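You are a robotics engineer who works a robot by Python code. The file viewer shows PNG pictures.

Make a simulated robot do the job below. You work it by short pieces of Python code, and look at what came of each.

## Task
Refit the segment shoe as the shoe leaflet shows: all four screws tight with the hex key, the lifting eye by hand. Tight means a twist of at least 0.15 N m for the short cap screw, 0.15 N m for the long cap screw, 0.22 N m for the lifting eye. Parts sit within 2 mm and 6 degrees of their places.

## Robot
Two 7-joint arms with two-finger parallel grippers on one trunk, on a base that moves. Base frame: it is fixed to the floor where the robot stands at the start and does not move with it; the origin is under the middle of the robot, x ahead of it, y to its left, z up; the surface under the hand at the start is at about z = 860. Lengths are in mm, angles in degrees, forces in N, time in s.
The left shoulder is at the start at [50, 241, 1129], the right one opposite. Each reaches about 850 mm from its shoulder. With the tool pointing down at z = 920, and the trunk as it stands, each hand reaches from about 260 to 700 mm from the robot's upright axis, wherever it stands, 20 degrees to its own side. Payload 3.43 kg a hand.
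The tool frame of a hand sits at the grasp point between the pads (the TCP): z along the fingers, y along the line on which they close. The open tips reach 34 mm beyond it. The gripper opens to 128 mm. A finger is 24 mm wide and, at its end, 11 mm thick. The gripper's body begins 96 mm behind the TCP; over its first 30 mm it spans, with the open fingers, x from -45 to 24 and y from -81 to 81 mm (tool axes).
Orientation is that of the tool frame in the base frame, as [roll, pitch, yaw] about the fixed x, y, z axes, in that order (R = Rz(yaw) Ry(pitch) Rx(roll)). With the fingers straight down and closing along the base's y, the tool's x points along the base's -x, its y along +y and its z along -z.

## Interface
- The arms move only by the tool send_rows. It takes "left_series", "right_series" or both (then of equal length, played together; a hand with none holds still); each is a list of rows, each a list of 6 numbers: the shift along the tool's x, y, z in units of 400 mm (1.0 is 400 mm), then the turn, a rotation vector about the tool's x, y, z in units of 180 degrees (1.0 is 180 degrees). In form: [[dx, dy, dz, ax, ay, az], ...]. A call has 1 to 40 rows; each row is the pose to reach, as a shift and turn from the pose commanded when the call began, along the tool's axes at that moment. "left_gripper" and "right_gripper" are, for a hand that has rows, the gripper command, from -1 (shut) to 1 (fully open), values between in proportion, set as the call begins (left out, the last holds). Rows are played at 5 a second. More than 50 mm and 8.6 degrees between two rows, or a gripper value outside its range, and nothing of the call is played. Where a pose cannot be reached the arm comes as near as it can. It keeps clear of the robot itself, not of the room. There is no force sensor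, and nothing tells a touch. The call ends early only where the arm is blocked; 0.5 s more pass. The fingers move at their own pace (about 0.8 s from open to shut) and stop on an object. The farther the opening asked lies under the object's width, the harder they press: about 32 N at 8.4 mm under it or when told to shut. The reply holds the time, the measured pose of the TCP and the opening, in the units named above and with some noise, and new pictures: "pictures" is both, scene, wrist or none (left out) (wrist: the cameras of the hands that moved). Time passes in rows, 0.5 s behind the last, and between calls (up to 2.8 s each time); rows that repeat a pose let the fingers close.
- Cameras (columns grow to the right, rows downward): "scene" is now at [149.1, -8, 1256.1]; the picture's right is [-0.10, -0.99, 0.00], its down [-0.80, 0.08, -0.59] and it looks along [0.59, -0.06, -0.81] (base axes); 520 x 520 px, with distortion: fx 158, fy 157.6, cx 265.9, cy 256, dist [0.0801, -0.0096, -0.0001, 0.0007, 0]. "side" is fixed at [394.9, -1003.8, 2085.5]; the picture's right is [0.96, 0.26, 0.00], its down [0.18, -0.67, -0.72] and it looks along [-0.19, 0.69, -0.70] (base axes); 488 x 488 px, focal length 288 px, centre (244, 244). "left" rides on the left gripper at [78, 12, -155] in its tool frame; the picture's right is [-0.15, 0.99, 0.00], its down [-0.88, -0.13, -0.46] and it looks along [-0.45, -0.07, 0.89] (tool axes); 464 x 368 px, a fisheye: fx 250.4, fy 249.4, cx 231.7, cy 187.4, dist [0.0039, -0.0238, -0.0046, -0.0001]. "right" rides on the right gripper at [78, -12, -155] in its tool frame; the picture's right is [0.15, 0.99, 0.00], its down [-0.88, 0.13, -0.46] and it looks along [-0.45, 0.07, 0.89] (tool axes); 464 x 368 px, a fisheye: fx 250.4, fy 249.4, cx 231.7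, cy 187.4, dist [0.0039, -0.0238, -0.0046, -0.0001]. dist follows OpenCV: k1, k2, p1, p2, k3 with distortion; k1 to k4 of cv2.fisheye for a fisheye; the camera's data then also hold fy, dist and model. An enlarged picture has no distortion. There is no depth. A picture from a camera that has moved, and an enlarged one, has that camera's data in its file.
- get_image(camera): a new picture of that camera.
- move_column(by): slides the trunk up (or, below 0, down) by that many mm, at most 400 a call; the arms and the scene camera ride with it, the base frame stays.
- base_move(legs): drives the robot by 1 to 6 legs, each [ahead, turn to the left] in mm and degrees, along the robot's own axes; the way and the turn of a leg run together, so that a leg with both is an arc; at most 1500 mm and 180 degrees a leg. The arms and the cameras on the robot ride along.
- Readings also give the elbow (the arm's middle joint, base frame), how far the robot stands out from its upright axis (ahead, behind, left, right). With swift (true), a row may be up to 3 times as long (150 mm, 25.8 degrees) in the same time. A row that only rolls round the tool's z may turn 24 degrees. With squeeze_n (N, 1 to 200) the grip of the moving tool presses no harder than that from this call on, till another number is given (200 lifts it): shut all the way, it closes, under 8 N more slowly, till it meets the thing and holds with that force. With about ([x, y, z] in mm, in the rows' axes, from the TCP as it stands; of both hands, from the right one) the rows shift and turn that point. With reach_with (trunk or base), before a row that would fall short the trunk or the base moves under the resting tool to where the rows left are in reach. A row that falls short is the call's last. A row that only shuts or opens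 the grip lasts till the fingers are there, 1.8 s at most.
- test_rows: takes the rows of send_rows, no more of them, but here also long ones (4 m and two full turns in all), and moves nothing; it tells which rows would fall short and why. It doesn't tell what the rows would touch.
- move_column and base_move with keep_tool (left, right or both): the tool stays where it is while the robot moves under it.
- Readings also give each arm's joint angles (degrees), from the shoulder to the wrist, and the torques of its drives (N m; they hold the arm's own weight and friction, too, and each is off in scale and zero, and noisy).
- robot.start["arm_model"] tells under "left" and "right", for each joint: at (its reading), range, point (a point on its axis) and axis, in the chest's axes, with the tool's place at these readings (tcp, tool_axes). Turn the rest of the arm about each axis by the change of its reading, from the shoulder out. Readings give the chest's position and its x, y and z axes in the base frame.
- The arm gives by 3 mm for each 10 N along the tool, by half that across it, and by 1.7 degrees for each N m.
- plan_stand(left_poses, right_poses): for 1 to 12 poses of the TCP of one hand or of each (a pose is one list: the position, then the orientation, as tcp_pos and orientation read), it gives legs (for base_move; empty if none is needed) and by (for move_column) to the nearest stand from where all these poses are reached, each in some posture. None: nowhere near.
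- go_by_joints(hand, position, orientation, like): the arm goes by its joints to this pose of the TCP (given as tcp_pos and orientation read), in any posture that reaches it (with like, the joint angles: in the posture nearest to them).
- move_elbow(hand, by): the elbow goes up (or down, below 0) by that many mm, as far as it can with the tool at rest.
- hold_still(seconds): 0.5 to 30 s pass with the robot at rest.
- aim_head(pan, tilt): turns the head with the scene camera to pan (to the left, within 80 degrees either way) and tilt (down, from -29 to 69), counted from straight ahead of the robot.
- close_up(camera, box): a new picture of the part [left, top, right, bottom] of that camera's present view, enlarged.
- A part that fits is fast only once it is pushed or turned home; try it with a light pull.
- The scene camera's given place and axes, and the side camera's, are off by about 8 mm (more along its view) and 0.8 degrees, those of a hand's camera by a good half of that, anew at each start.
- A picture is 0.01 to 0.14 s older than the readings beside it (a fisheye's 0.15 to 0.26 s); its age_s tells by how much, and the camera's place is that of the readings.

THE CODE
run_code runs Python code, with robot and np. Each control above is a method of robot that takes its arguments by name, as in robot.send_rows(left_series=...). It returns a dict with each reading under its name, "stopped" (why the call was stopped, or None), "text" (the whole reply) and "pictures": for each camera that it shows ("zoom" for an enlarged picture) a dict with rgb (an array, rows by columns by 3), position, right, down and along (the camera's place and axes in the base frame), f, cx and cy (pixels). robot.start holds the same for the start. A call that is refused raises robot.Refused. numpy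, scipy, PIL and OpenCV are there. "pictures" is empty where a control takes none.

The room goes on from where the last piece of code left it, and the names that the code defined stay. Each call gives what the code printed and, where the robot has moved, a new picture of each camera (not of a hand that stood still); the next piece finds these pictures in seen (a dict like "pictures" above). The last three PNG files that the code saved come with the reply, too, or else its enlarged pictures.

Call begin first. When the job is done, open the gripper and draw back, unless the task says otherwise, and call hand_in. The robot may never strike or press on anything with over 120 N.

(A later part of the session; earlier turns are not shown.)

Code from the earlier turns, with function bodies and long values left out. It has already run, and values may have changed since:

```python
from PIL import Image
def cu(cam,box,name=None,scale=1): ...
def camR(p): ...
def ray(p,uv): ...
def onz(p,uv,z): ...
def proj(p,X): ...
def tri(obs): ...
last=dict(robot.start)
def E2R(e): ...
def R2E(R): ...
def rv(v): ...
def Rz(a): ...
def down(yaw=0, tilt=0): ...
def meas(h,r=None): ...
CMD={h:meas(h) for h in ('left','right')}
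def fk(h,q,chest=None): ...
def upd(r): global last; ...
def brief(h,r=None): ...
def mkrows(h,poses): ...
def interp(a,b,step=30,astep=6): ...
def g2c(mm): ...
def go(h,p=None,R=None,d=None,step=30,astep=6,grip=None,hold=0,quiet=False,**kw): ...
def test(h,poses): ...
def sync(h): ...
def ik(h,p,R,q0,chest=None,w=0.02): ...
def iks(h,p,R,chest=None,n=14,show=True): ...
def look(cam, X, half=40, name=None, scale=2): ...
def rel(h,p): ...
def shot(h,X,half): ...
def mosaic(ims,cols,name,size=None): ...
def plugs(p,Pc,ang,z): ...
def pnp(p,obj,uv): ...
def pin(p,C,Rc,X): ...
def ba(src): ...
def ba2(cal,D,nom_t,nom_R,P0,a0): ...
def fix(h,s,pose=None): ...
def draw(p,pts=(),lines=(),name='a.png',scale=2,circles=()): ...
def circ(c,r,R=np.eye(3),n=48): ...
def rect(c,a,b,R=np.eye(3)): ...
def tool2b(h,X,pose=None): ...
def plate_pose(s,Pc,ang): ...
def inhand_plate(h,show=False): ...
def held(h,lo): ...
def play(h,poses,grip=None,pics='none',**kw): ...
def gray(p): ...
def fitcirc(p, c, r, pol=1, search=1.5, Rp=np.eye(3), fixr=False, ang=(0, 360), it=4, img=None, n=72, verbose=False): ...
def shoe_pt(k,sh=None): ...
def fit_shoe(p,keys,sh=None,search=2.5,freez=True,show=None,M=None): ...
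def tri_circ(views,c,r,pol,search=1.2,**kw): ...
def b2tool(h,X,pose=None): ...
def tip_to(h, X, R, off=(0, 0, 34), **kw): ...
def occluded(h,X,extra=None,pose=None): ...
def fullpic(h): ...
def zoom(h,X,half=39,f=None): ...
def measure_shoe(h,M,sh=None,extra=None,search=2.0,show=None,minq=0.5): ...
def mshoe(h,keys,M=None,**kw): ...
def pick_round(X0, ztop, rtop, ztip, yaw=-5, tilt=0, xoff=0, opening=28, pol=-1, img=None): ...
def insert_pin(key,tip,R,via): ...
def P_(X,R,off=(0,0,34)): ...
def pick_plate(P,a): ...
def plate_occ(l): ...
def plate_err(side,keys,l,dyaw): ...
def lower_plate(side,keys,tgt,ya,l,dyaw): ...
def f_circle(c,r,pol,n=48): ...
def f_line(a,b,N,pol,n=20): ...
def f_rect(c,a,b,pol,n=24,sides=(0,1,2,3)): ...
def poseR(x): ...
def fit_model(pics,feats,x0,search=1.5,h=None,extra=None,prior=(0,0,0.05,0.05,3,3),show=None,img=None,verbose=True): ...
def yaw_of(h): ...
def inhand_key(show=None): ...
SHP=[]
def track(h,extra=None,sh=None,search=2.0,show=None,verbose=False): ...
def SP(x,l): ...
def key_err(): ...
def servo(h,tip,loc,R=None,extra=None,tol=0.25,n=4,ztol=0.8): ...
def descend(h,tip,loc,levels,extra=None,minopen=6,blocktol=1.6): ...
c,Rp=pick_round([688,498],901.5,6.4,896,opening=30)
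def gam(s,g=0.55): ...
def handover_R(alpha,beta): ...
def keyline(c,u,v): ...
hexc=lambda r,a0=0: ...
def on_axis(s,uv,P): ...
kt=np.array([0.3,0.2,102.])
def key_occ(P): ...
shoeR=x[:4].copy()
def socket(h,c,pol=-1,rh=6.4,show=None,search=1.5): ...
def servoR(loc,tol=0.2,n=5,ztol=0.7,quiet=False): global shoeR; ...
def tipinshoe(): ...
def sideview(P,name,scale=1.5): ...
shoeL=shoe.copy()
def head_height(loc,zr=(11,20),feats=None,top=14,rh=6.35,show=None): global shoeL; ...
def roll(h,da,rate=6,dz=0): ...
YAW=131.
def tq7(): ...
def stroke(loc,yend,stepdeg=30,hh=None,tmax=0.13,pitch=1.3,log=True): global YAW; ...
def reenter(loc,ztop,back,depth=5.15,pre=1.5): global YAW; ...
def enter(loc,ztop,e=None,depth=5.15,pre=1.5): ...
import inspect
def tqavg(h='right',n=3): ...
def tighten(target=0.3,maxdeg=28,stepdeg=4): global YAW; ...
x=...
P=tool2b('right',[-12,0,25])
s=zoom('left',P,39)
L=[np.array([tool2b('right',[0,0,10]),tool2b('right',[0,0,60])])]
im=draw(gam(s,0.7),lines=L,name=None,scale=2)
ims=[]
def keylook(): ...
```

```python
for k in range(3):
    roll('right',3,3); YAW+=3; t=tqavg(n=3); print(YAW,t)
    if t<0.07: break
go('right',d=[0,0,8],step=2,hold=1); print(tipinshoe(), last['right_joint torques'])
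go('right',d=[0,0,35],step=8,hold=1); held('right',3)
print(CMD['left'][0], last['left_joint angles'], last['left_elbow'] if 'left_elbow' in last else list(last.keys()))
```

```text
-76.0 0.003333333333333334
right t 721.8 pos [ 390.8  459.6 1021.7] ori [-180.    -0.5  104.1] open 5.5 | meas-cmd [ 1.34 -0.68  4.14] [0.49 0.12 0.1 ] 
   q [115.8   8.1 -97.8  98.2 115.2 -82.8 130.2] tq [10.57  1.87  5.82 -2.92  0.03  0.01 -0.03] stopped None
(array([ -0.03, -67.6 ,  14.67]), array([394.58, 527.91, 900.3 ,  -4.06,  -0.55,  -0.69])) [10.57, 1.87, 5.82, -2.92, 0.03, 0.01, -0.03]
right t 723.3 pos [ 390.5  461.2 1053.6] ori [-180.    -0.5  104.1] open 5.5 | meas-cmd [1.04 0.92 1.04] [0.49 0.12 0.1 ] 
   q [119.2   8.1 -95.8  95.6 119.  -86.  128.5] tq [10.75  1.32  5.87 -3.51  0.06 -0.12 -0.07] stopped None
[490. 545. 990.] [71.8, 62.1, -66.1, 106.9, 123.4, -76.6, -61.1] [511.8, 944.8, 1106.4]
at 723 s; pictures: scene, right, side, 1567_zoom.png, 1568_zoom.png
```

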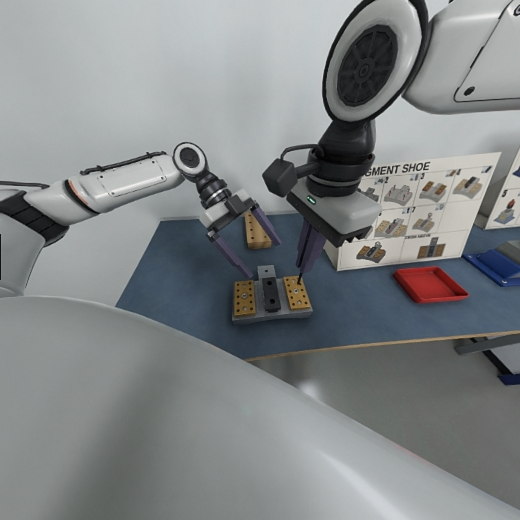

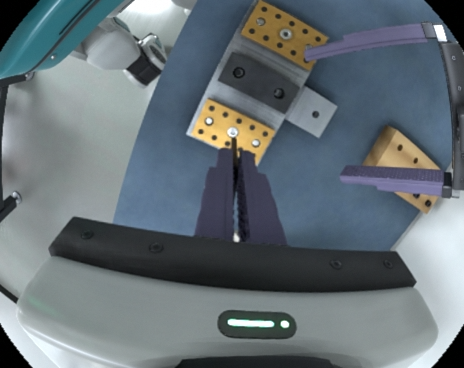

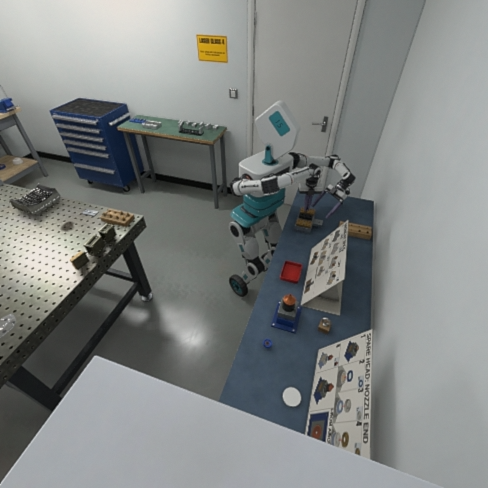

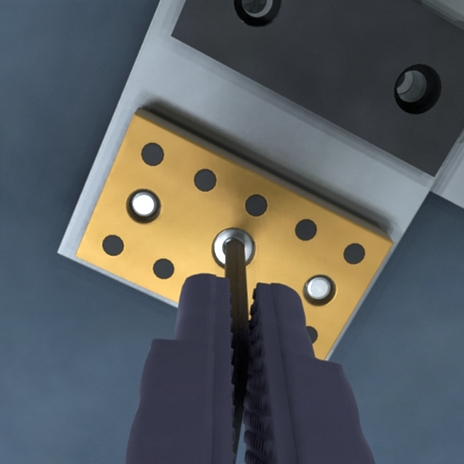

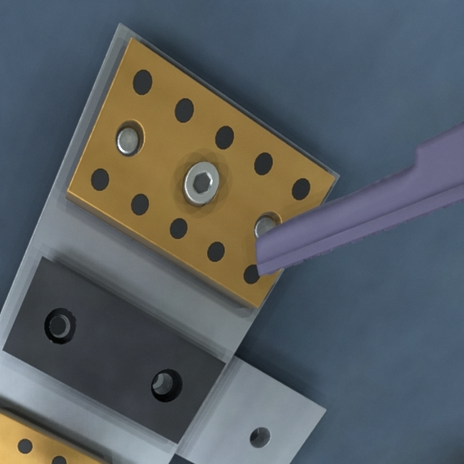

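```python
go('left',[500,683,995],step=25,hold=1)
x=track('right',key_occ,sh=shoeR,search=2.5); shoeR=x[:4].copy(); print(x)
loc=[0,68]
T=SP(x,[0,68,55]); print(T)
for y0 in (191,171,151):
    pass
r=test('right',[(T-down(y)@np.array(kt),down(y)) for y in (-60,-30,0,30,60,90,120,150,180,200)])
```

```text
left t 725.2 pos [497.4 682.4 996.6] ori [-179.8   45.3   45.3] open 127.7 | meas-cmd [-2.6 -0.6  1.6] [-0.11  0.31  0.16] 
   q [ 65.   85.7 -61.7 110.9 133.8 -84.  -78.5] tq [ 8.26  4.22  5.9  -0.27  1.01  0.01 -0.07] stopped None
[394.6  528.03 901.29  -4.06  -0.42  -0.76]
[398.69 596.26 955.85]
right hand would fall short: row 7, 8, 9, 10 (row 7: the arm would meet the robot's body; short by 0.0 mm and 126.0 degrees; another posture of the arm reaches the last pose; with reach_with the robot looks for a place from which the rows are in reach)
at 725 s; pictures: scene, left, side, 1573_zoom.png, 1574_zoom.png
```

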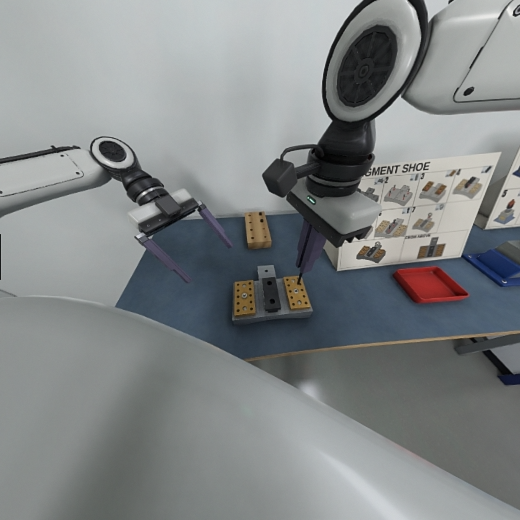

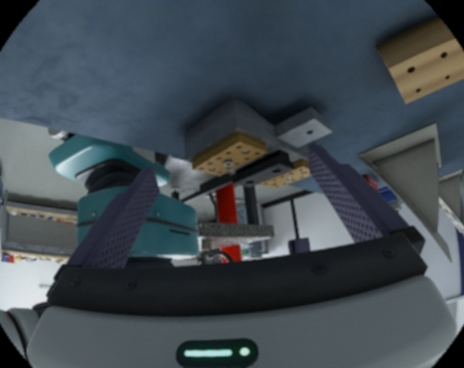

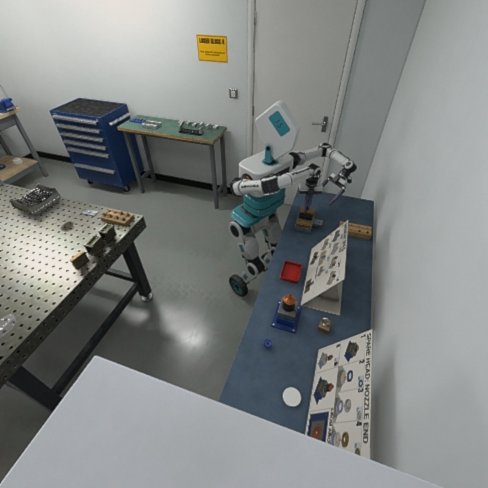

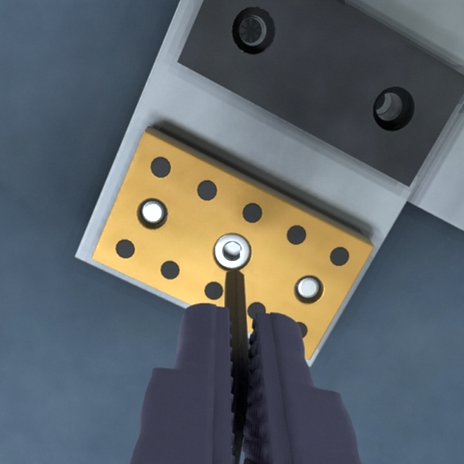

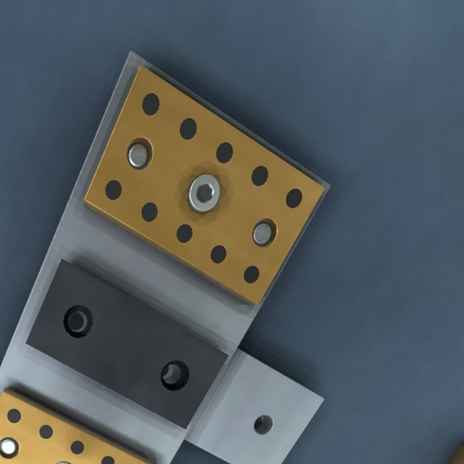

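```python
roll('right',130,20); YAW+=130; print(YAW,yaw_of(CMD['right'][1]) if callable(yaw_of) else None)
tip_to('right',T,down(YAW),off=kt,step=20,hold=2)
test('right',[(T-down(y)@np.array(kt)-[0,0,45],down(y)) for y in (30,0,-30,-60,-80)])
test('right',[(T-down(y)@np.array(kt)-[0,0,45],down(y)) for y in (90,120,150,180,200)])
x=track('right',key_occ,sh=shoeR,search=2.5); shoeR=x[:4].copy(); print(x)
c,ang,sc=socket('right',SP(x,[0,68,17.8]),-1,show='so.png'); print((c-x[:3])@poseR(x))
```

```text
Traceback (most recent call last):
  File "code113", line 1, in <module>
    roll('right',130,20); YAW+=130; print(YAW,yaw_of(CMD['right'][1]) if callable(yaw_of) else None)
                                              ~~~~~~^^^^^^^^^^^^^^^^^
  File "code71", line 3, in yaw_of
    tR=CMD[h][1]; return np.degrees(np.arctan2(-tR[1,0],-tR[0,0]))
       ~~~^^^
TypeError: unhashable type: 'numpy.ndarray'
at 727 s; pictures: scene, right, side
```

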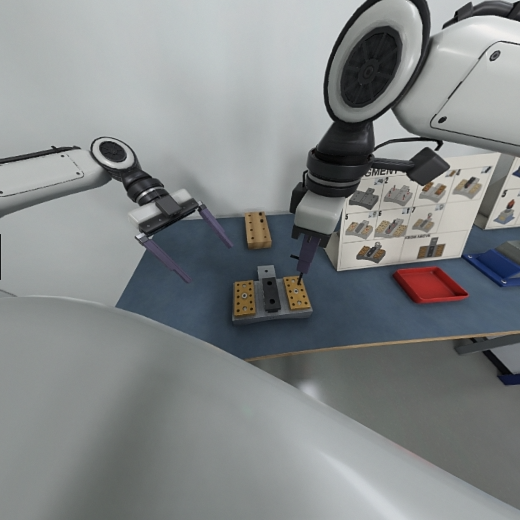

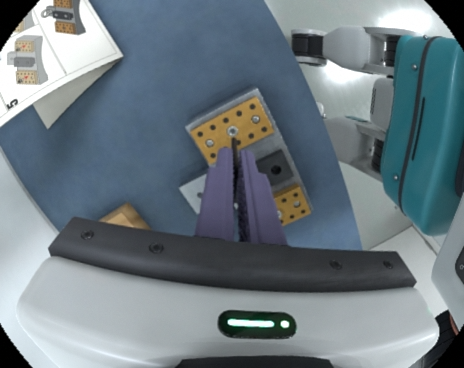

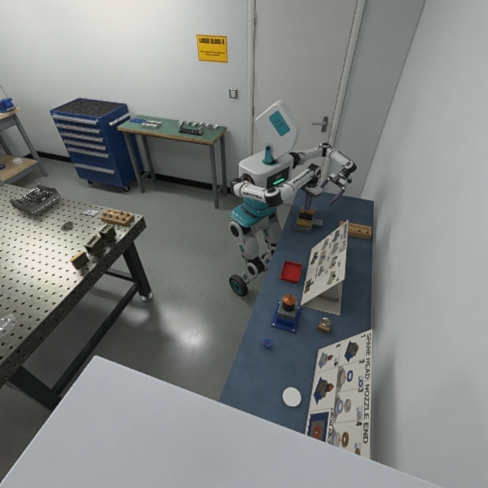

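```python
print(YAW,yaw_of('right'))
tip_to('right',T,down(YAW),off=kt,step=20,hold=2)
test('right',[(T-down(y)@np.array(kt)-[0,0,45],down(y)) for y in (30,0,-30,-60,-80)])
test('right',[(T-down(y)@np.array(kt)-[0,0,45],down(y)) for y in (90,120,150,180,200)])
x=track('right',key_occ,sh=shoeR,search=2.5); shoeR=x[:4].copy(); print(x)
c,ang,sc=socket('right',SP(x,[0,68,17.8]),-1,show='so.png'); print((c-x[:3])@poseR(x))
```

```text
54.0 54.00000000000003
right t 729.0 pos [ 399.5  597.5 1060.4] ori [ 179.9    0.5 -125.9] open 5.3 | meas-cmd [0.47 1.12 2.55] [ 0.46 -0.21  0.1 ] 
   q [110.5 -14.3 -80.7  81.9 109.2 -96.   12.4] tq [ 9.31  2.69  6.17 -2.32  0.   -0.09  0.  ] stopped None
every row is in reach
every row is in reach
[393.16 526.96 900.06  -4.    -0.33  -0.  ]
  socket [397.96 595.06 917.48] r 6.51 q 0.96 corner angle 37 af/2 3.05 score 0.94 (anti 0.64)
[ 0.04 68.17 17.8 ]
at 729 s; pictures: scene, right, side, so.png
```

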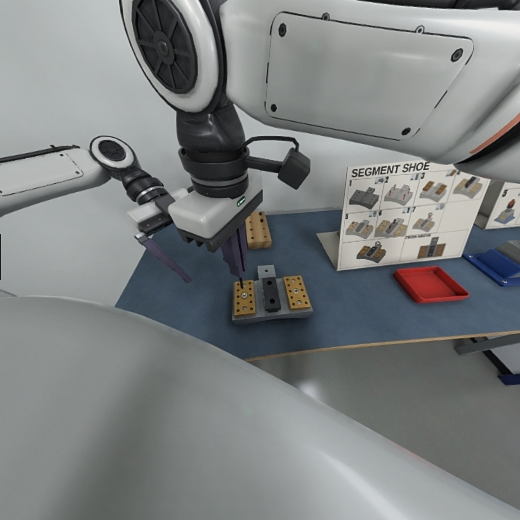

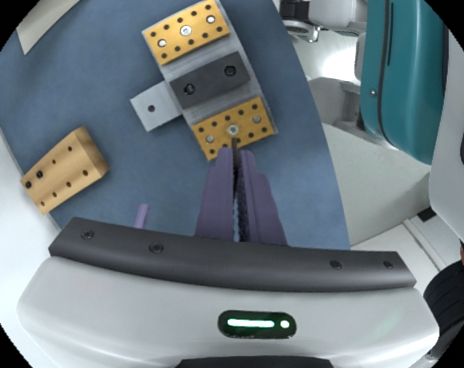

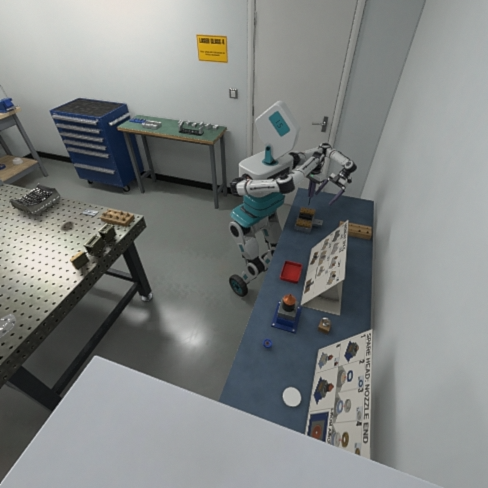

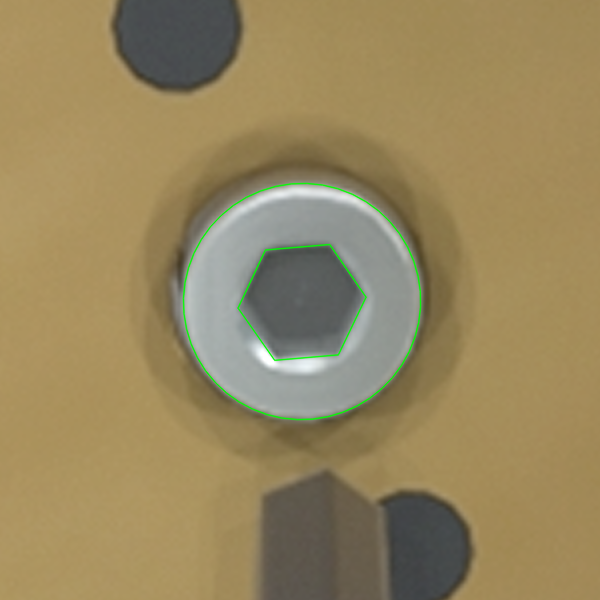

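```python
roll('right',157-YAW,20); YAW=157
go('right',d=[0,0,-25],step=8,hold=1,quiet=True)
z=17.85
x,e=servoR([0,68.1,z+4],tol=0.4,n=2)
x,e=servoR([0,68.1,z+1.5],tol=0.3,n=3)
ok=enter([0,68.1],z,e); print(ok)
if ok:
    r=stroke(loc,-49,26); print(r,YAW)
    print(tipinshoe())
    z2,im=head_height(loc,show=True); print('head',z2); Image.fromarray(im).save('hh.png')
```

```text
shoe [394.64 528.36 900.84  -3.62  -0.25  -0.04] err [-0.3   0.34 -8.46]
  shoe [394.52 528.94 901.32  -3.59  -0.14  -0.06] err [-0.17  0.54  0.61]
  shoe [394.11 528.21 901.54  -3.6   -0.18  -0.06] err [-0.44 -0.56  0.36]
  shoe [394.12 528.2  901.63  -3.6   -0.2   -0.03] err [-0.43 -0.57 -2.07]
  shoe [394.56 528.03 900.92  -3.57  -0.22  -0.05] err [ 0.4  -0.16 -0.73]
  shoe [394.66 527.3  900.87  -3.61  -0.2   -0.02] err [ 0.28 -0.78 -0.26]
  shoe [394.94 527.86 900.71  -3.6   -0.21  -0.03] err [ 0.34  0.33 -0.24]
  entered: tip [ 0.18 68.18 12.59] depth 5.26 tq [9.29, 1.11, 4.88, -2.07, -0.68, 0.23, 0.02]
True
   yaw 131 j7 -64 tq 0.07 open 5.3   yaw 105 j7 -38 tq 0.05 open 5.3   yaw 79 j7 -12 tq 0.06 open 5.3   yaw 53 j7 13 tq 0.05 open 5.3   yaw 27 j7 38 tq 0.06 open 5.3   yaw 1 j7 63 tq 0.03 open 5.3   yaw -25 j7 87 tq 0.05 open 5.3   yaw -49 j7 111 tq 0.06 open 5.3
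True -49
(array([ 0.13, 68.22, 12.37]), array([391.97, 528.49, 899.21,  -5.8 ,  -0.21,  -1.  ]))
head 17.000000000000085
at 749 s; pictures: scene, right, side, hh.png
```

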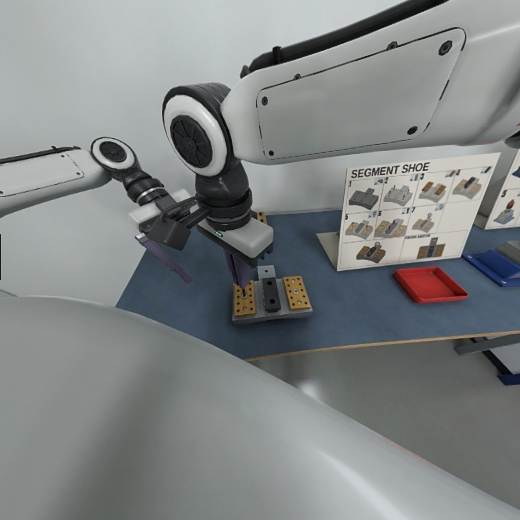

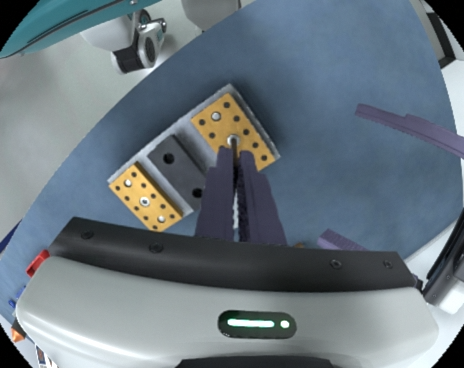

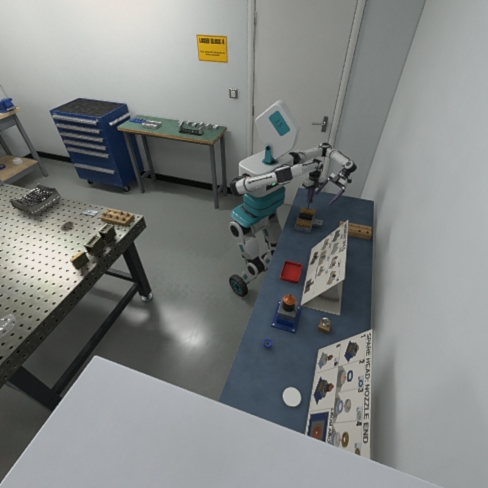

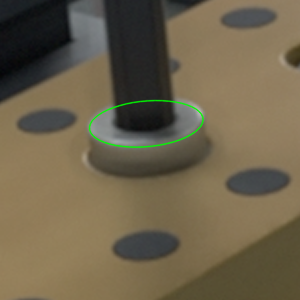

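```python
z=17.1
def cyc(n,stepdeg=30):
    global z
    for k in range(n):
        ok=reenter(loc,z,240); print(ok,YAW,'shoeR',shoeR)
        if not ok: return False
        r=stroke(loc,YAW-240,stepdeg)
        l,x=tipinshoe(); z2=head_height(loc); print('tip',l,'head',z2,'expected',z-0.833)
        if not r: return False
        z-=0.833
    return True
cyc(2)
```

```text
on the rim [-0.27 68.09 16.19]
  on the rim [-0.25 68.05 16.24]
  on the rim [ 0.3  67.16 16.57]
  on the rim [ 0.35 67.32 16.68]
  entered: tip [ 0.08 68.15 11.88] depth 5.22 tq [8.8, 1.06, 5.14, -1.19, -0.05, 0.16, -0.01]
True 191 shoeR [394.31 526.9  901.59  -3.59]
   yaw 161 j7 -93 tq 0.05 open 5.3   yaw 131 j7 -63 tq 0.04 open 5.3   yaw 101 j7 -33 tq 0.04 open 5.3   yaw 71 j7 -4 tq 0.05 open 5.3   yaw 41 j7 25 tq 0.03 open 5.3   yaw 11 j7 54 tq -0.02 open 5.3   yaw -19 j7 82 tq -0.02 open 5.3   yaw -49 j7 111 tq 0.06 open 5.3
tip [ 0.26 68.32 11.51] head 16.100000000000072 expected 16.267000000000003
  entered: tip [ 0.16 68.04 11.16] depth 5.11 tq [10.09, 1.13, 5.68, -1.77, -0.56, 0.07, 0.02]
True 191 shoeR [395.12 527.85 900.76  -3.78]
   yaw 161 j7 -92 tq 0.07 open 5.3   yaw 131 j7 -64 tq -0.02 open 5.3   yaw 101 j7 -34 tq 0.03 open 5.3   yaw 71 j7 -5 tq -0.04 open 5.3   yaw 41 j7 24 tq -0.03 open 5.3   yaw 11 j7 52 tq 0.01 open 5.3   yaw -19 j7 80 tq 0.05 open 5.3   yaw -49 j7 112 tq 0.05 open 5.3
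tip [ 0.22 68.31 10.7 ] head 15.350000000000062 expected 15.434000000000003
at 798 s; pictures: scene, side, 1726_zoom.png, 1727_zoom.png, 1729_zoom.png
```

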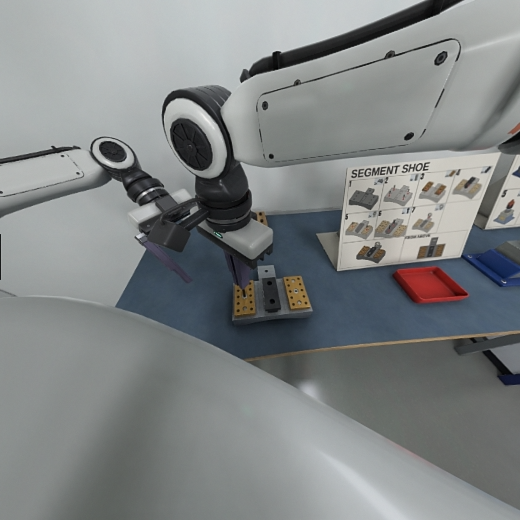

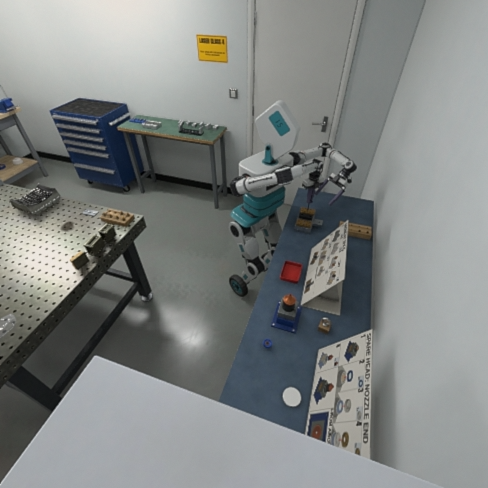

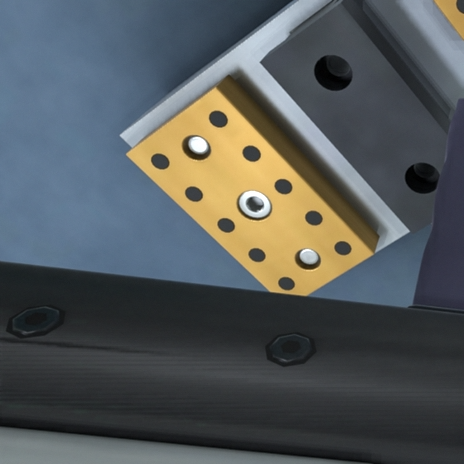

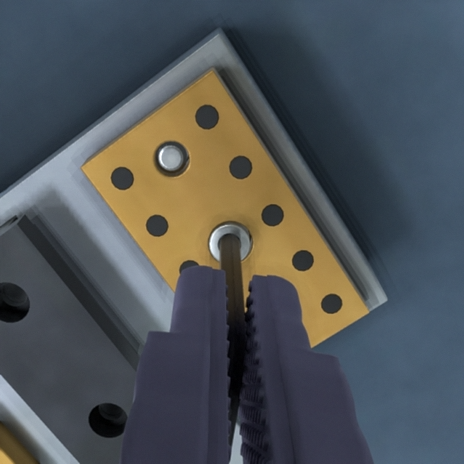

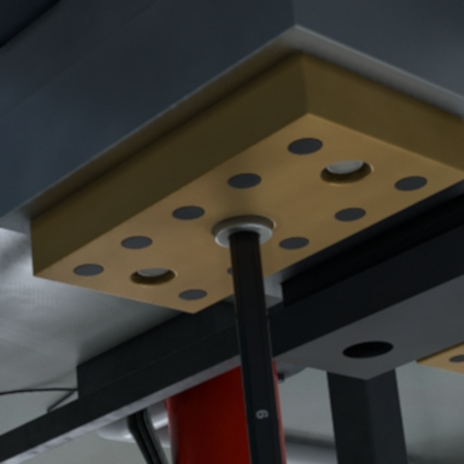

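```python
z=15.38
cyc(2,24); print(z)
```

```text
on the rim [-1.1  68.07 14.93]
  entered: tip [ 0.12 68.18 10.26] depth 5.12 tq [8.49, 0.4, 5.16, -1.28, 0.04, 0.46, 0.03]
True 191 shoeR [393.99 528.21 900.91  -3.61]
   yaw 167 j7 -99 tq 0.06 open 5.3   yaw 143 j7 -75 tq 0.05 open 5.3   yaw 119 j7 -52 tq -0.02 open 5.3   yaw 95 j7 -28 tq 0.05 open 5.3   yaw 71 j7 -5 tq 0.05 open 5.3   yaw 47 j7 18 tq 0.05 open 5.3   yaw 23 j7 41 tq 0.04 open 5.3   yaw -1 j7 64 tq 0.05 open 5.3   yaw -25 j7 86 tq 0.05 open 5.3   yaw -49 j7 110 tq 0.02 open 5.3
tip [ 0.34 68.44  9.91] head 14.600000000000051 expected 14.547
  entered: tip [ 0.11 68.04  9.4 ] depth 5.15 tq [9.55, 0.82, 5.67, -1.02, 0.01, 0.01, 0.01]
True 191 shoeR [393.84 527.35 901.57  -4.04]
   yaw 167 j7 -98 tq 0.05 open 5.3   yaw 143 j7 -74 tq 0.03 open 5.3   yaw 119 j7 -50 tq 0.06 open 5.3   yaw 95 j7 -27 tq 0.05 open 5.3   yaw 71 j7 -3 tq 0.04 open 5.3   yaw 47 j7 20 tq 0.04 open 5.3   yaw 23 j7 43 tq 0.07 open 5.3   yaw -1 j7 67 tq 0.04 open 5.3   yaw -25 j7 90 tq 0.06 open 5.3   yaw -49 j7 112 tq 0.05 open 5.3
tip [-0.05 68.87  8.37] head 13.85000000000004 expected 13.714
13.714
at 841 s; pictures: scene, side, 1813_zoom.png, 1814_zoom.png, 1816_zoom.png
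```

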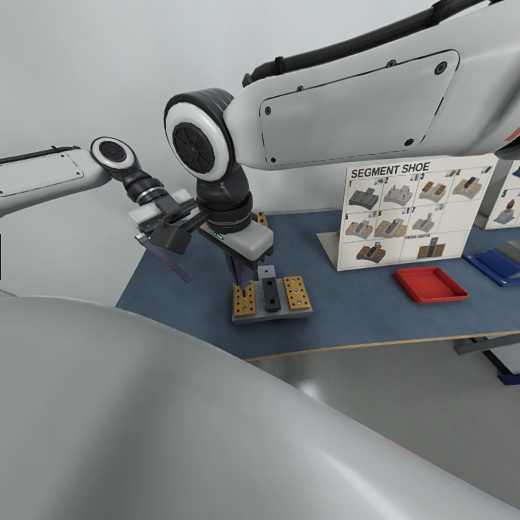

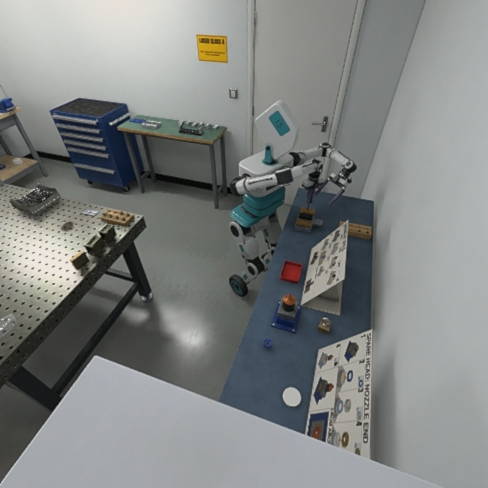

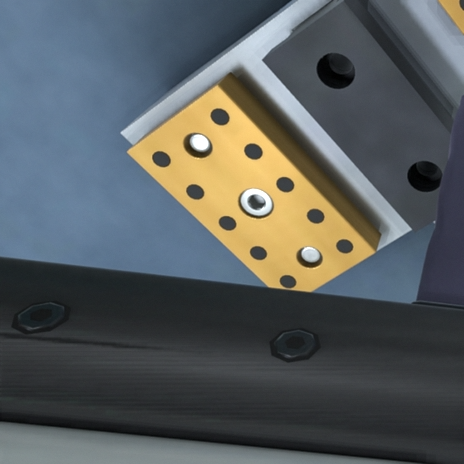

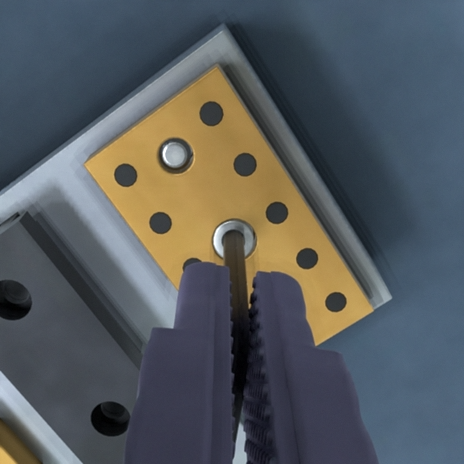

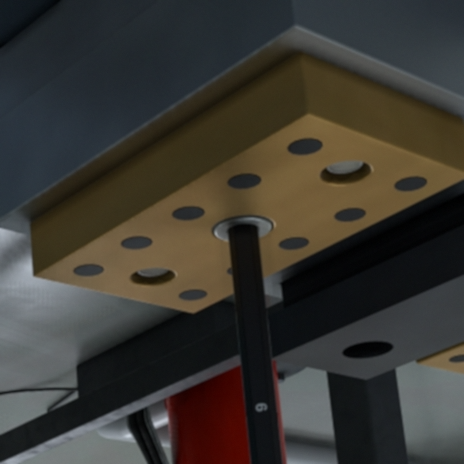

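```python
ok=reenter(loc,z,240); print(ok,YAW)
if ok:
    r=stroke(loc,71,20); z-=0.42
    if r:
        ok=reenter(loc,z,120); print(ok,YAW)
        if ok: r=stroke(loc,-49,8,tmax=0.125); print(r,YAW)
```

```text
on the rim [ 0.68 68.81 13.27]
  on the rim [-0.26 67.94 12.99]
  entered: tip [ 0.1  68.05  8.52] depth 5.19 tq [9.65, 1.33, 6.05, -1.14, 0.03, 0.03, 0.02]
True 191
   yaw 171 j7 -102 tq 0.03 open 5.3   yaw 151 j7 -82 tq 0.05 open 5.3   yaw 131 j7 -62 tq 0.00 open 5.3   yaw 111 j7 -43 tq 0.02 open 5.3   yaw 91 j7 -23 tq 0.06 open 5.3   yaw 71 j7 -4 tq 0.04 open 5.3
  entered: tip [ 0.05 68.04  8.11] depth 5.18 tq [8.77, 0.84, 5.1, -0.91, 0.01, 0.13, 0.03]
True 191
   yaw 183 j7 -113 tq 0.04 open 5.3   yaw 175 j7 -106 tq 0.02 open 5.3   yaw 167 j7 -98 tq 0.06 open 5.3   yaw 159 j7 -90 tq 0.03 open 5.3   yaw 151 j7 -82 tq 0.06 open 5.3   yaw 143 j7 -74 tq 0.05 open 5.3   yaw 135 j7 -66 tq 0.07 open 5.3   yaw 127 j7 -59 tq 0.04 open 5.3   yaw 119 j7 -51 tq 0.06 open 5.3   yaw 111 j7 -43 tq 0.06 open 5.3   yaw 103 j7 -35 tq 0.05 open 5.3   yaw 95 j7 -27 tq 0.05 open 5.3   yaw 87 j7 -19 tq 0.01 open 5.3   yaw 79 j7 -11 tq 0.03 open 5.3   yaw 71 j7 -3 tq -0.02 open 5.3   yaw 63 j7 4 tq 0.05 open 5.3   yaw 55 j7 12 tq 0.12 open 5.3   yaw 47 j7 20 tq 0.14 open 5.3 <- resistance
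False 47
at 881 s; pictures: scene, right, side, 1871_zoom.png, 1874_zoom.png, 1875_zoom.png
```

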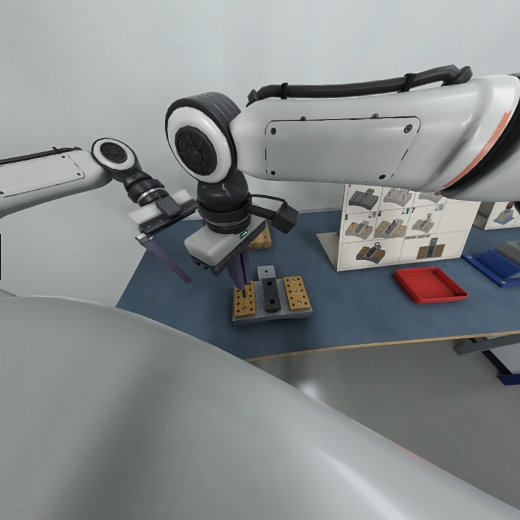

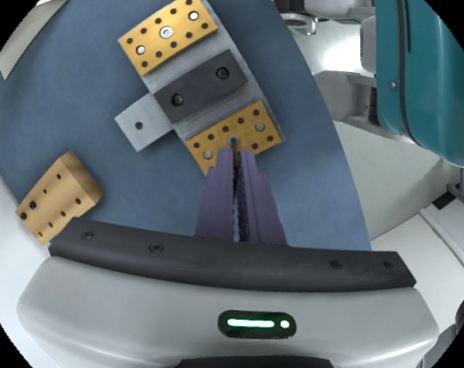

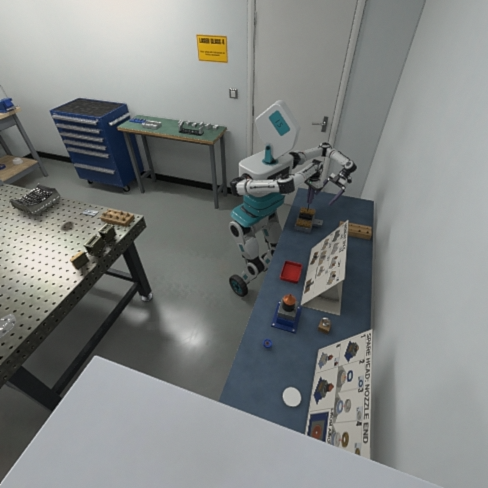

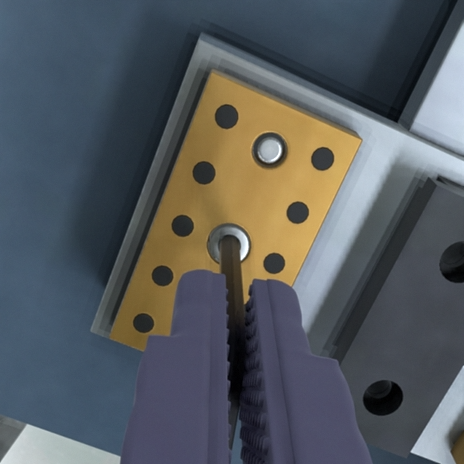

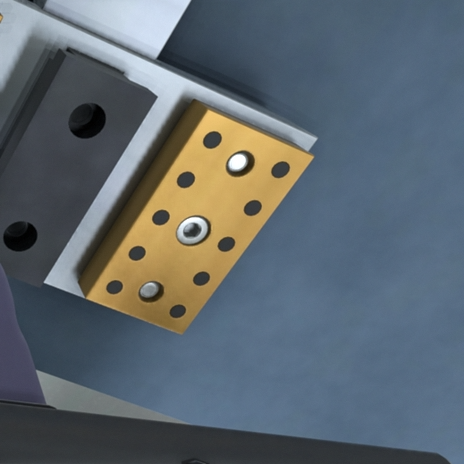

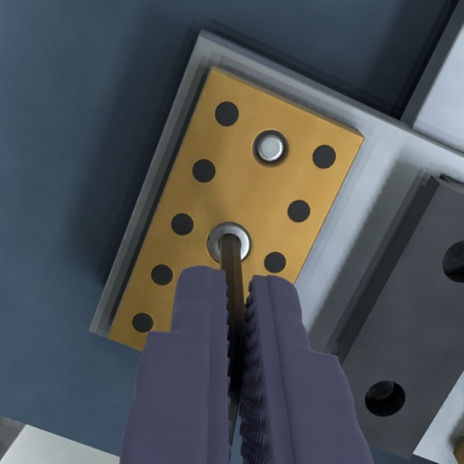

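```python
t=tighten(0.30,48,6)
```

```text
yaw 41 j7 25.6 tq 0.13 (first 0.14) open 5.3 tip [ 0.11 68.33  8.17] shoe [392.76 527.64 898.99  -4.21]
   yaw 35 j7 31.4 tq 0.17 (first 0.21) open 5.3 tip [ 0.08 68.37  8.2 ] shoe [392.96 527.61 899.    -4.09]
   yaw 29 j7 37.3 tq 0.21 (first 0.23) open 5.7 tip [ 0.24 68.31  8.03] shoe [392.98 527.72 899.11  -3.96]
   yaw 23 j7 43.0 tq 0.22 (first 0.23) open 5.7 tip [ 0.4  68.14  8.11] shoe [392.31 528.   898.89  -4.37]
   yaw 17 j7 48.4 tq 0.25 (first 0.23) open 5.7 tip [ 0.44 68.15  8.  ] shoe [392.58 527.99 899.07  -4.14]
   yaw 11 j7 54.2 tq 0.30 (first 0.33) open 5.7 tip [ 0.41 68.11  8.12] shoe [392.62 528.04 899.15  -4.15]
at 888 s; pictures: scene, right, side, 1924_zoom.png, 1929_zoom.png, 1930_zoom.png
```

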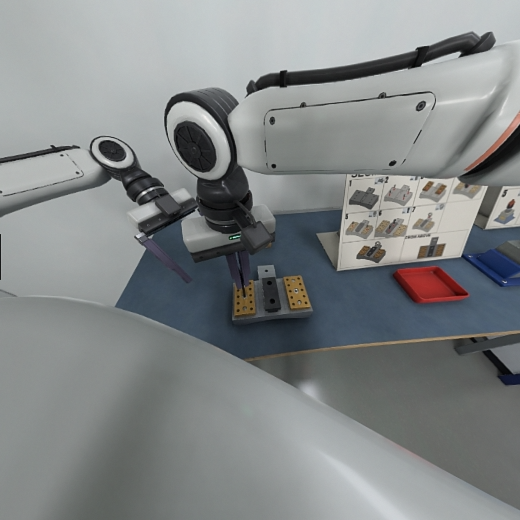

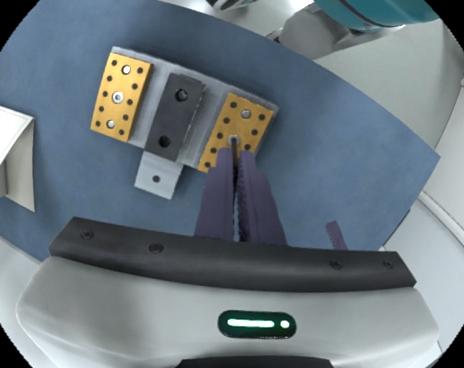

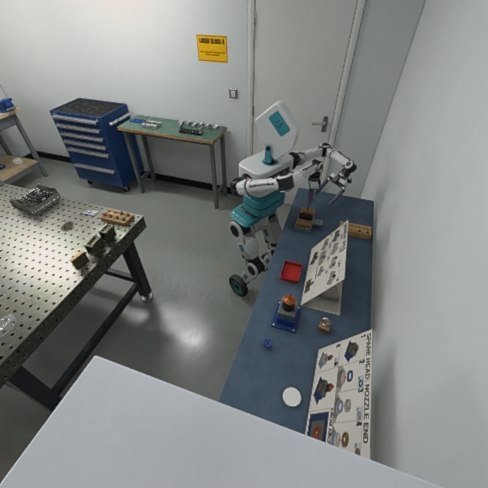

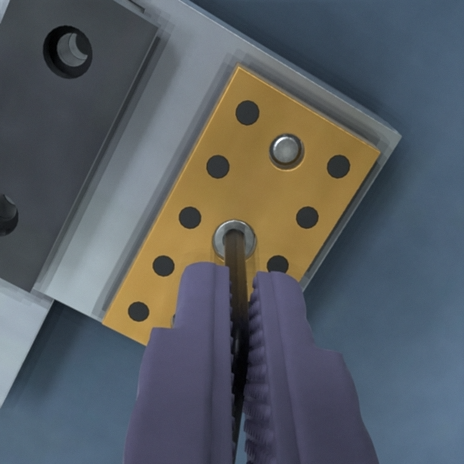

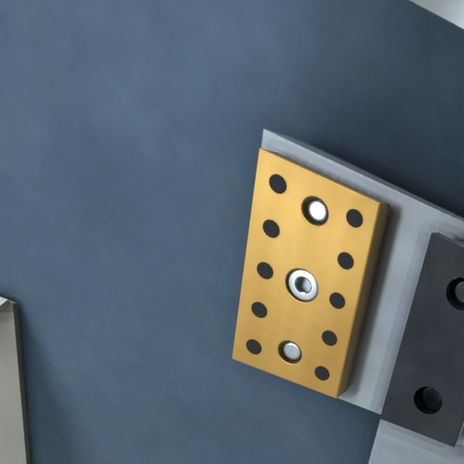

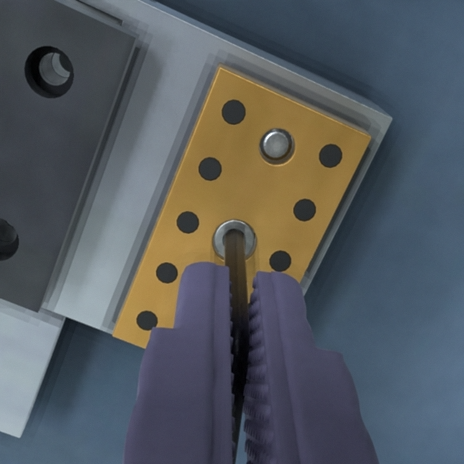

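```python
t=tighten(0.33,5,5)
def unload_lift(up=35):
    global YAW
    for k in range(3):
        roll('right',3,3); YAW+=3; t=tqavg(n=3); print(YAW,t)
        if t<0.07: break
    go('right',d=[0,0,9],step=2,hold=1); print(tipinshoe(), last['right_joint torques'])
    go('right',d=[0,0,up],step=8,hold=1); held('right',3)
unload_lift()
```

```text
yaw 6 j7 59.1 tq 0.33 (first 0.37) open 5.7 tip [ 0.53 67.88  8.02] shoe [392.54 528.35 898.9   -4.14]
9 0.013333333333333334
right t 892.4 pos [ 398.9  596.  1020.3] ori [ 179.7   -0.2 -171.2] open 5.7 | meas-cmd [0.68 0.2  1.98] [ 0.27  0.24 -0.2 ] 
   q [113.9 -14.  -90.7  84.5 114.2 -85.9  56.3] tq [ 9.88  2.89  6.05 -3.03  0.03 -0.1  -0.04] stopped None
(array([-0.45, 68.28, 14.46]), array([394.19, 527.81, 901.72,  -3.67,   0.06,  -0.83])) [9.88, 2.89, 6.05, -3.03, 0.03, -0.1, -0.04]
right t 893.9 pos [ 399.4  595.7 1055.8] ori [ 179.8   -0.2 -171.2] open 5.3 | meas-cmd [ 1.18 -0.1   2.48] [ 0.17  0.23 -0.2 ] 
   q [117.2 -13.8 -87.9  81.9 117.1 -89.3  54.8] tq [ 8.82  3.23  5.58 -3.18 -0.07 -0.02 -0.03] stopped None
at 894 s; pictures: scene, right, side, 1937_zoom.png, 1944_zoom.png, 1945_zoom.png
```

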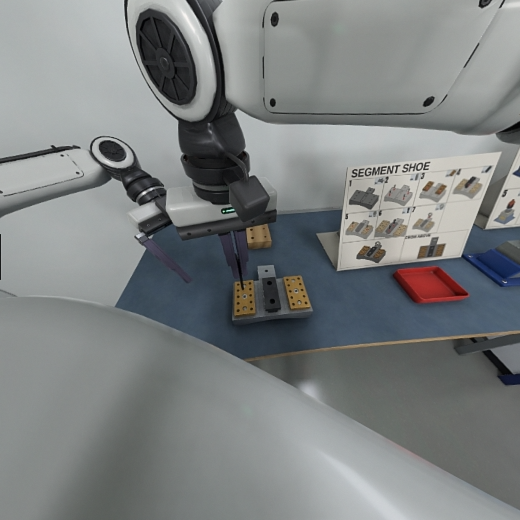

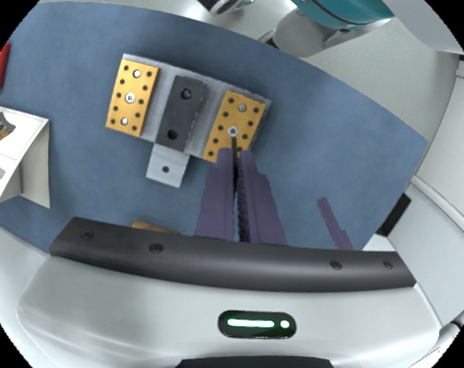

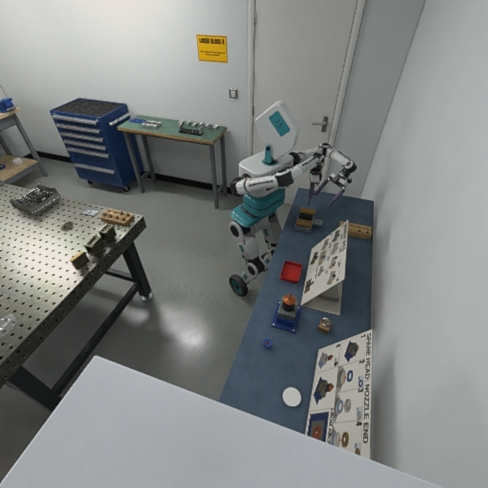

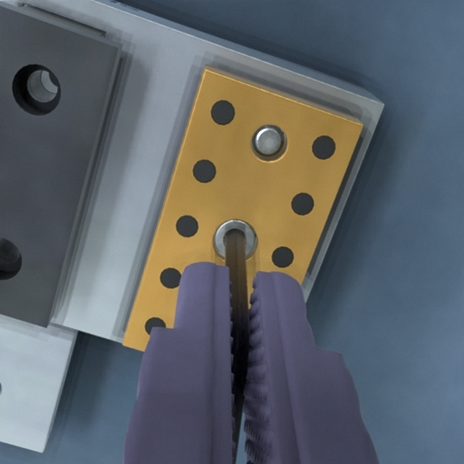

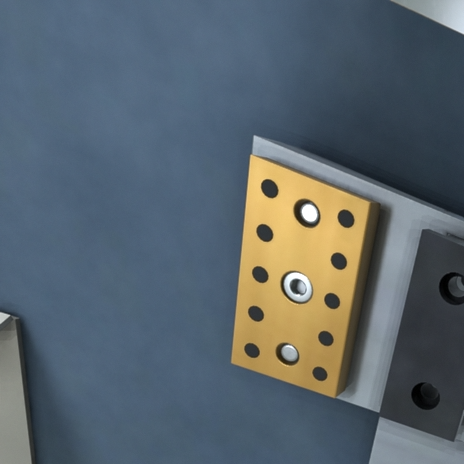

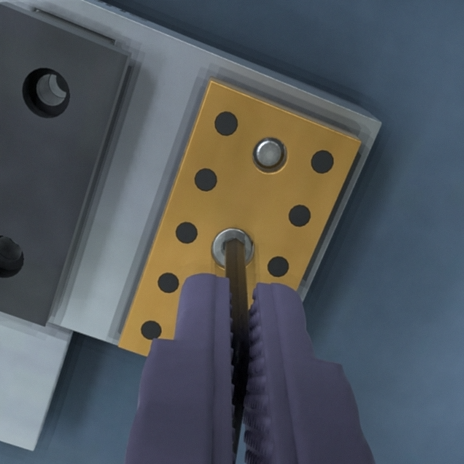

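```python
go('right',[335,340,1075],step=30,hold=1)
import types
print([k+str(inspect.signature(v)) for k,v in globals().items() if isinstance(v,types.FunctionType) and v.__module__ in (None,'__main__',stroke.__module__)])
```

```text
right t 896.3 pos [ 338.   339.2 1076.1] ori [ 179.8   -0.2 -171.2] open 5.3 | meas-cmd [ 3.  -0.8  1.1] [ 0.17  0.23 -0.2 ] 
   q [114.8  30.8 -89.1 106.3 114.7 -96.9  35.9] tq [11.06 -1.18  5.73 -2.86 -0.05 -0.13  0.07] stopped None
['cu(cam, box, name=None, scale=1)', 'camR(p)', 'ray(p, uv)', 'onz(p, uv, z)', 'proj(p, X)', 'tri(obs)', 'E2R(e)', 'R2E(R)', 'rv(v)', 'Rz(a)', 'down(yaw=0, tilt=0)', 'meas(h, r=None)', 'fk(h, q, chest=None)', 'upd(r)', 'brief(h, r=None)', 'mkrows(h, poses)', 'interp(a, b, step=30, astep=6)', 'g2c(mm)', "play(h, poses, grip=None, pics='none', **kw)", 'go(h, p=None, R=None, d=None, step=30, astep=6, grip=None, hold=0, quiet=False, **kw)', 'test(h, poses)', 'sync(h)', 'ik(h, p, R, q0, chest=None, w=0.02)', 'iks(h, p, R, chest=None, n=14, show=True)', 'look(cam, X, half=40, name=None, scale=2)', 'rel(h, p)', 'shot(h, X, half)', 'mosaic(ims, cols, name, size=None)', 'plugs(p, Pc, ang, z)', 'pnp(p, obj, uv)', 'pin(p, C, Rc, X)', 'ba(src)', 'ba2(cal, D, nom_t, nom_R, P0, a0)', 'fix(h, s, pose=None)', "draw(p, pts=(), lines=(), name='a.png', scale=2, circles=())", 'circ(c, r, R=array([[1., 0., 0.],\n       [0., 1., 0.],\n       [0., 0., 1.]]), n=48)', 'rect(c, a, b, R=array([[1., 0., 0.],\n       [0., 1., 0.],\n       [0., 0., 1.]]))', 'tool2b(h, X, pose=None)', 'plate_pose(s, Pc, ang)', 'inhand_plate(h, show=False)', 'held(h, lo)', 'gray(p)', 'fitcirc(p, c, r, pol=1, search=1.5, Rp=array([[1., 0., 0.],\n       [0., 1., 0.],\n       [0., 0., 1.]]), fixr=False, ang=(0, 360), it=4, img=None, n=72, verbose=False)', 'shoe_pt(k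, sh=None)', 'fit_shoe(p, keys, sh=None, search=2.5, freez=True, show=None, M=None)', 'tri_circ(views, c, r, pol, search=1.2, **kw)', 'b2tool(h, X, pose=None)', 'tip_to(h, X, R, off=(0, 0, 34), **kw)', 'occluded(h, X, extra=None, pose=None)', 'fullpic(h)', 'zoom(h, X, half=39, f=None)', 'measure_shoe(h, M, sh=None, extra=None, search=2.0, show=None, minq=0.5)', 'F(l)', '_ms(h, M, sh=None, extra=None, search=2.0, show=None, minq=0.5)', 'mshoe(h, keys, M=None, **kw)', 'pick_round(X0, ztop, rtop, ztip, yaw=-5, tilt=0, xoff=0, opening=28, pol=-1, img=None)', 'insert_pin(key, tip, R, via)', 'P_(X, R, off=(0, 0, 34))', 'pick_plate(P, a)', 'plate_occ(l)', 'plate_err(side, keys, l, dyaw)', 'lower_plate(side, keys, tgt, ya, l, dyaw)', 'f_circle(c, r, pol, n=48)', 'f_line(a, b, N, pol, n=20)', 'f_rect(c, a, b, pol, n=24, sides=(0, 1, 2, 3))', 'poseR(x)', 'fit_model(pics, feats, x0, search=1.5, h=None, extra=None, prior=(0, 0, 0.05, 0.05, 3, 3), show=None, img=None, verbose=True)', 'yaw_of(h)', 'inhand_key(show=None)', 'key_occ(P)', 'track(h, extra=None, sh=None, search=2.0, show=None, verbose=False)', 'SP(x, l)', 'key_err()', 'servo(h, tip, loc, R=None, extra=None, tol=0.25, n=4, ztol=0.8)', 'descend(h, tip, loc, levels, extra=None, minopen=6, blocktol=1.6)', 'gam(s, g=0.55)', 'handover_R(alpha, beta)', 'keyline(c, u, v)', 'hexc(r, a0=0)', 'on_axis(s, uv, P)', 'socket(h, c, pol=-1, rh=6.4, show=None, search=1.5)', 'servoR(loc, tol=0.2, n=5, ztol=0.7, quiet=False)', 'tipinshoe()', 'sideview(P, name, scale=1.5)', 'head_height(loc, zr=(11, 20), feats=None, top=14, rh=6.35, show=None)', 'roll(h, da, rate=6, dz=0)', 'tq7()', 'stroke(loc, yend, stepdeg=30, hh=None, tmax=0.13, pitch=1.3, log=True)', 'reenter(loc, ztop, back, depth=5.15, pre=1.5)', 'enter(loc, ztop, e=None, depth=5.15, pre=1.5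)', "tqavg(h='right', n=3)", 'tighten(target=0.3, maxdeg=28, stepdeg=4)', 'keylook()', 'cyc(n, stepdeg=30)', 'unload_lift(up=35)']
at 896 s; pictures: scene, right, side
```

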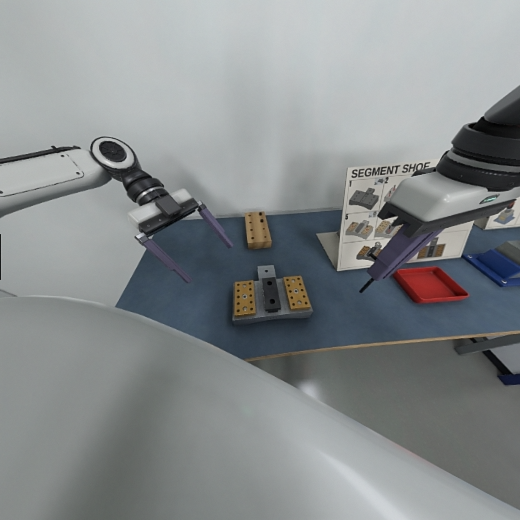

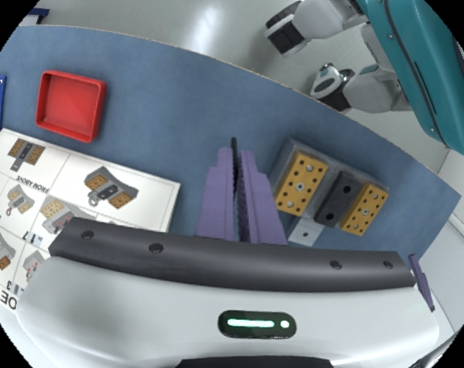

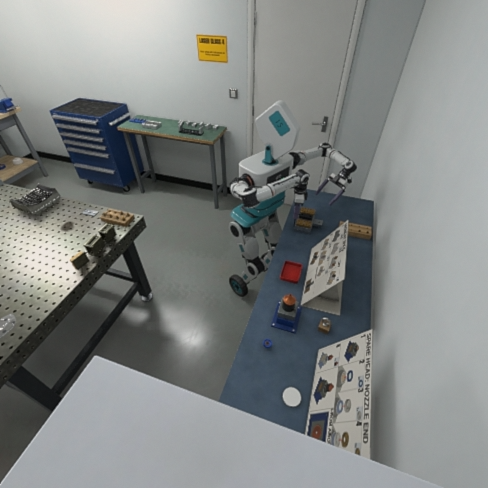

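```python
R=down(-5)
test('left',[(np.array([560,620,1030.]),R),P_([700,500,960],R),P_([736,496,896],R),P_([736,496,960],R)])
go('left',[560,620,1030],R,step=25,astep=7,grip=30)
tip_to('left',[725,496,945],R,step=25,hold=3)
s=zoom('left',[760,496,895],50); draw(gam(s,0.7),lines=[circ(np.array([736,496,901.5]),6.4),circ(np.array([784,495,901.5]),6.4)],name='a.png')
```

```text
every row is in reach
left t 900.7 pos [ 560.2  620.9 1031.1] ori [179.7  -0.1 175.5] open 29.9 | meas-cmd [0.2 0.9 1.1] [0.31 0.07 0.5 ] 
   q [  86.3   52.6  -63.3  108.4   95.7 -113.4   84.3] tq [12.31  0.67  5.4  -0.33  0.    0.01 -0.17] stopped None
left t 903.2 pos [722.8 496.4 978.1] ori [179.8   0.1 175.2] open 29.9 | meas-cmd [-2.2  0.4 -0.9] [ 0.19 -0.12  0.2 ] 
   q [  89.2   21.2  -70.8   45.3   75.9 -102.9   50.1] tq [17.77  1.14  4.08  1.29  0.08  0.   -0.04] stopped None
at 903 s; pictures: scene, left, side, a.png
```

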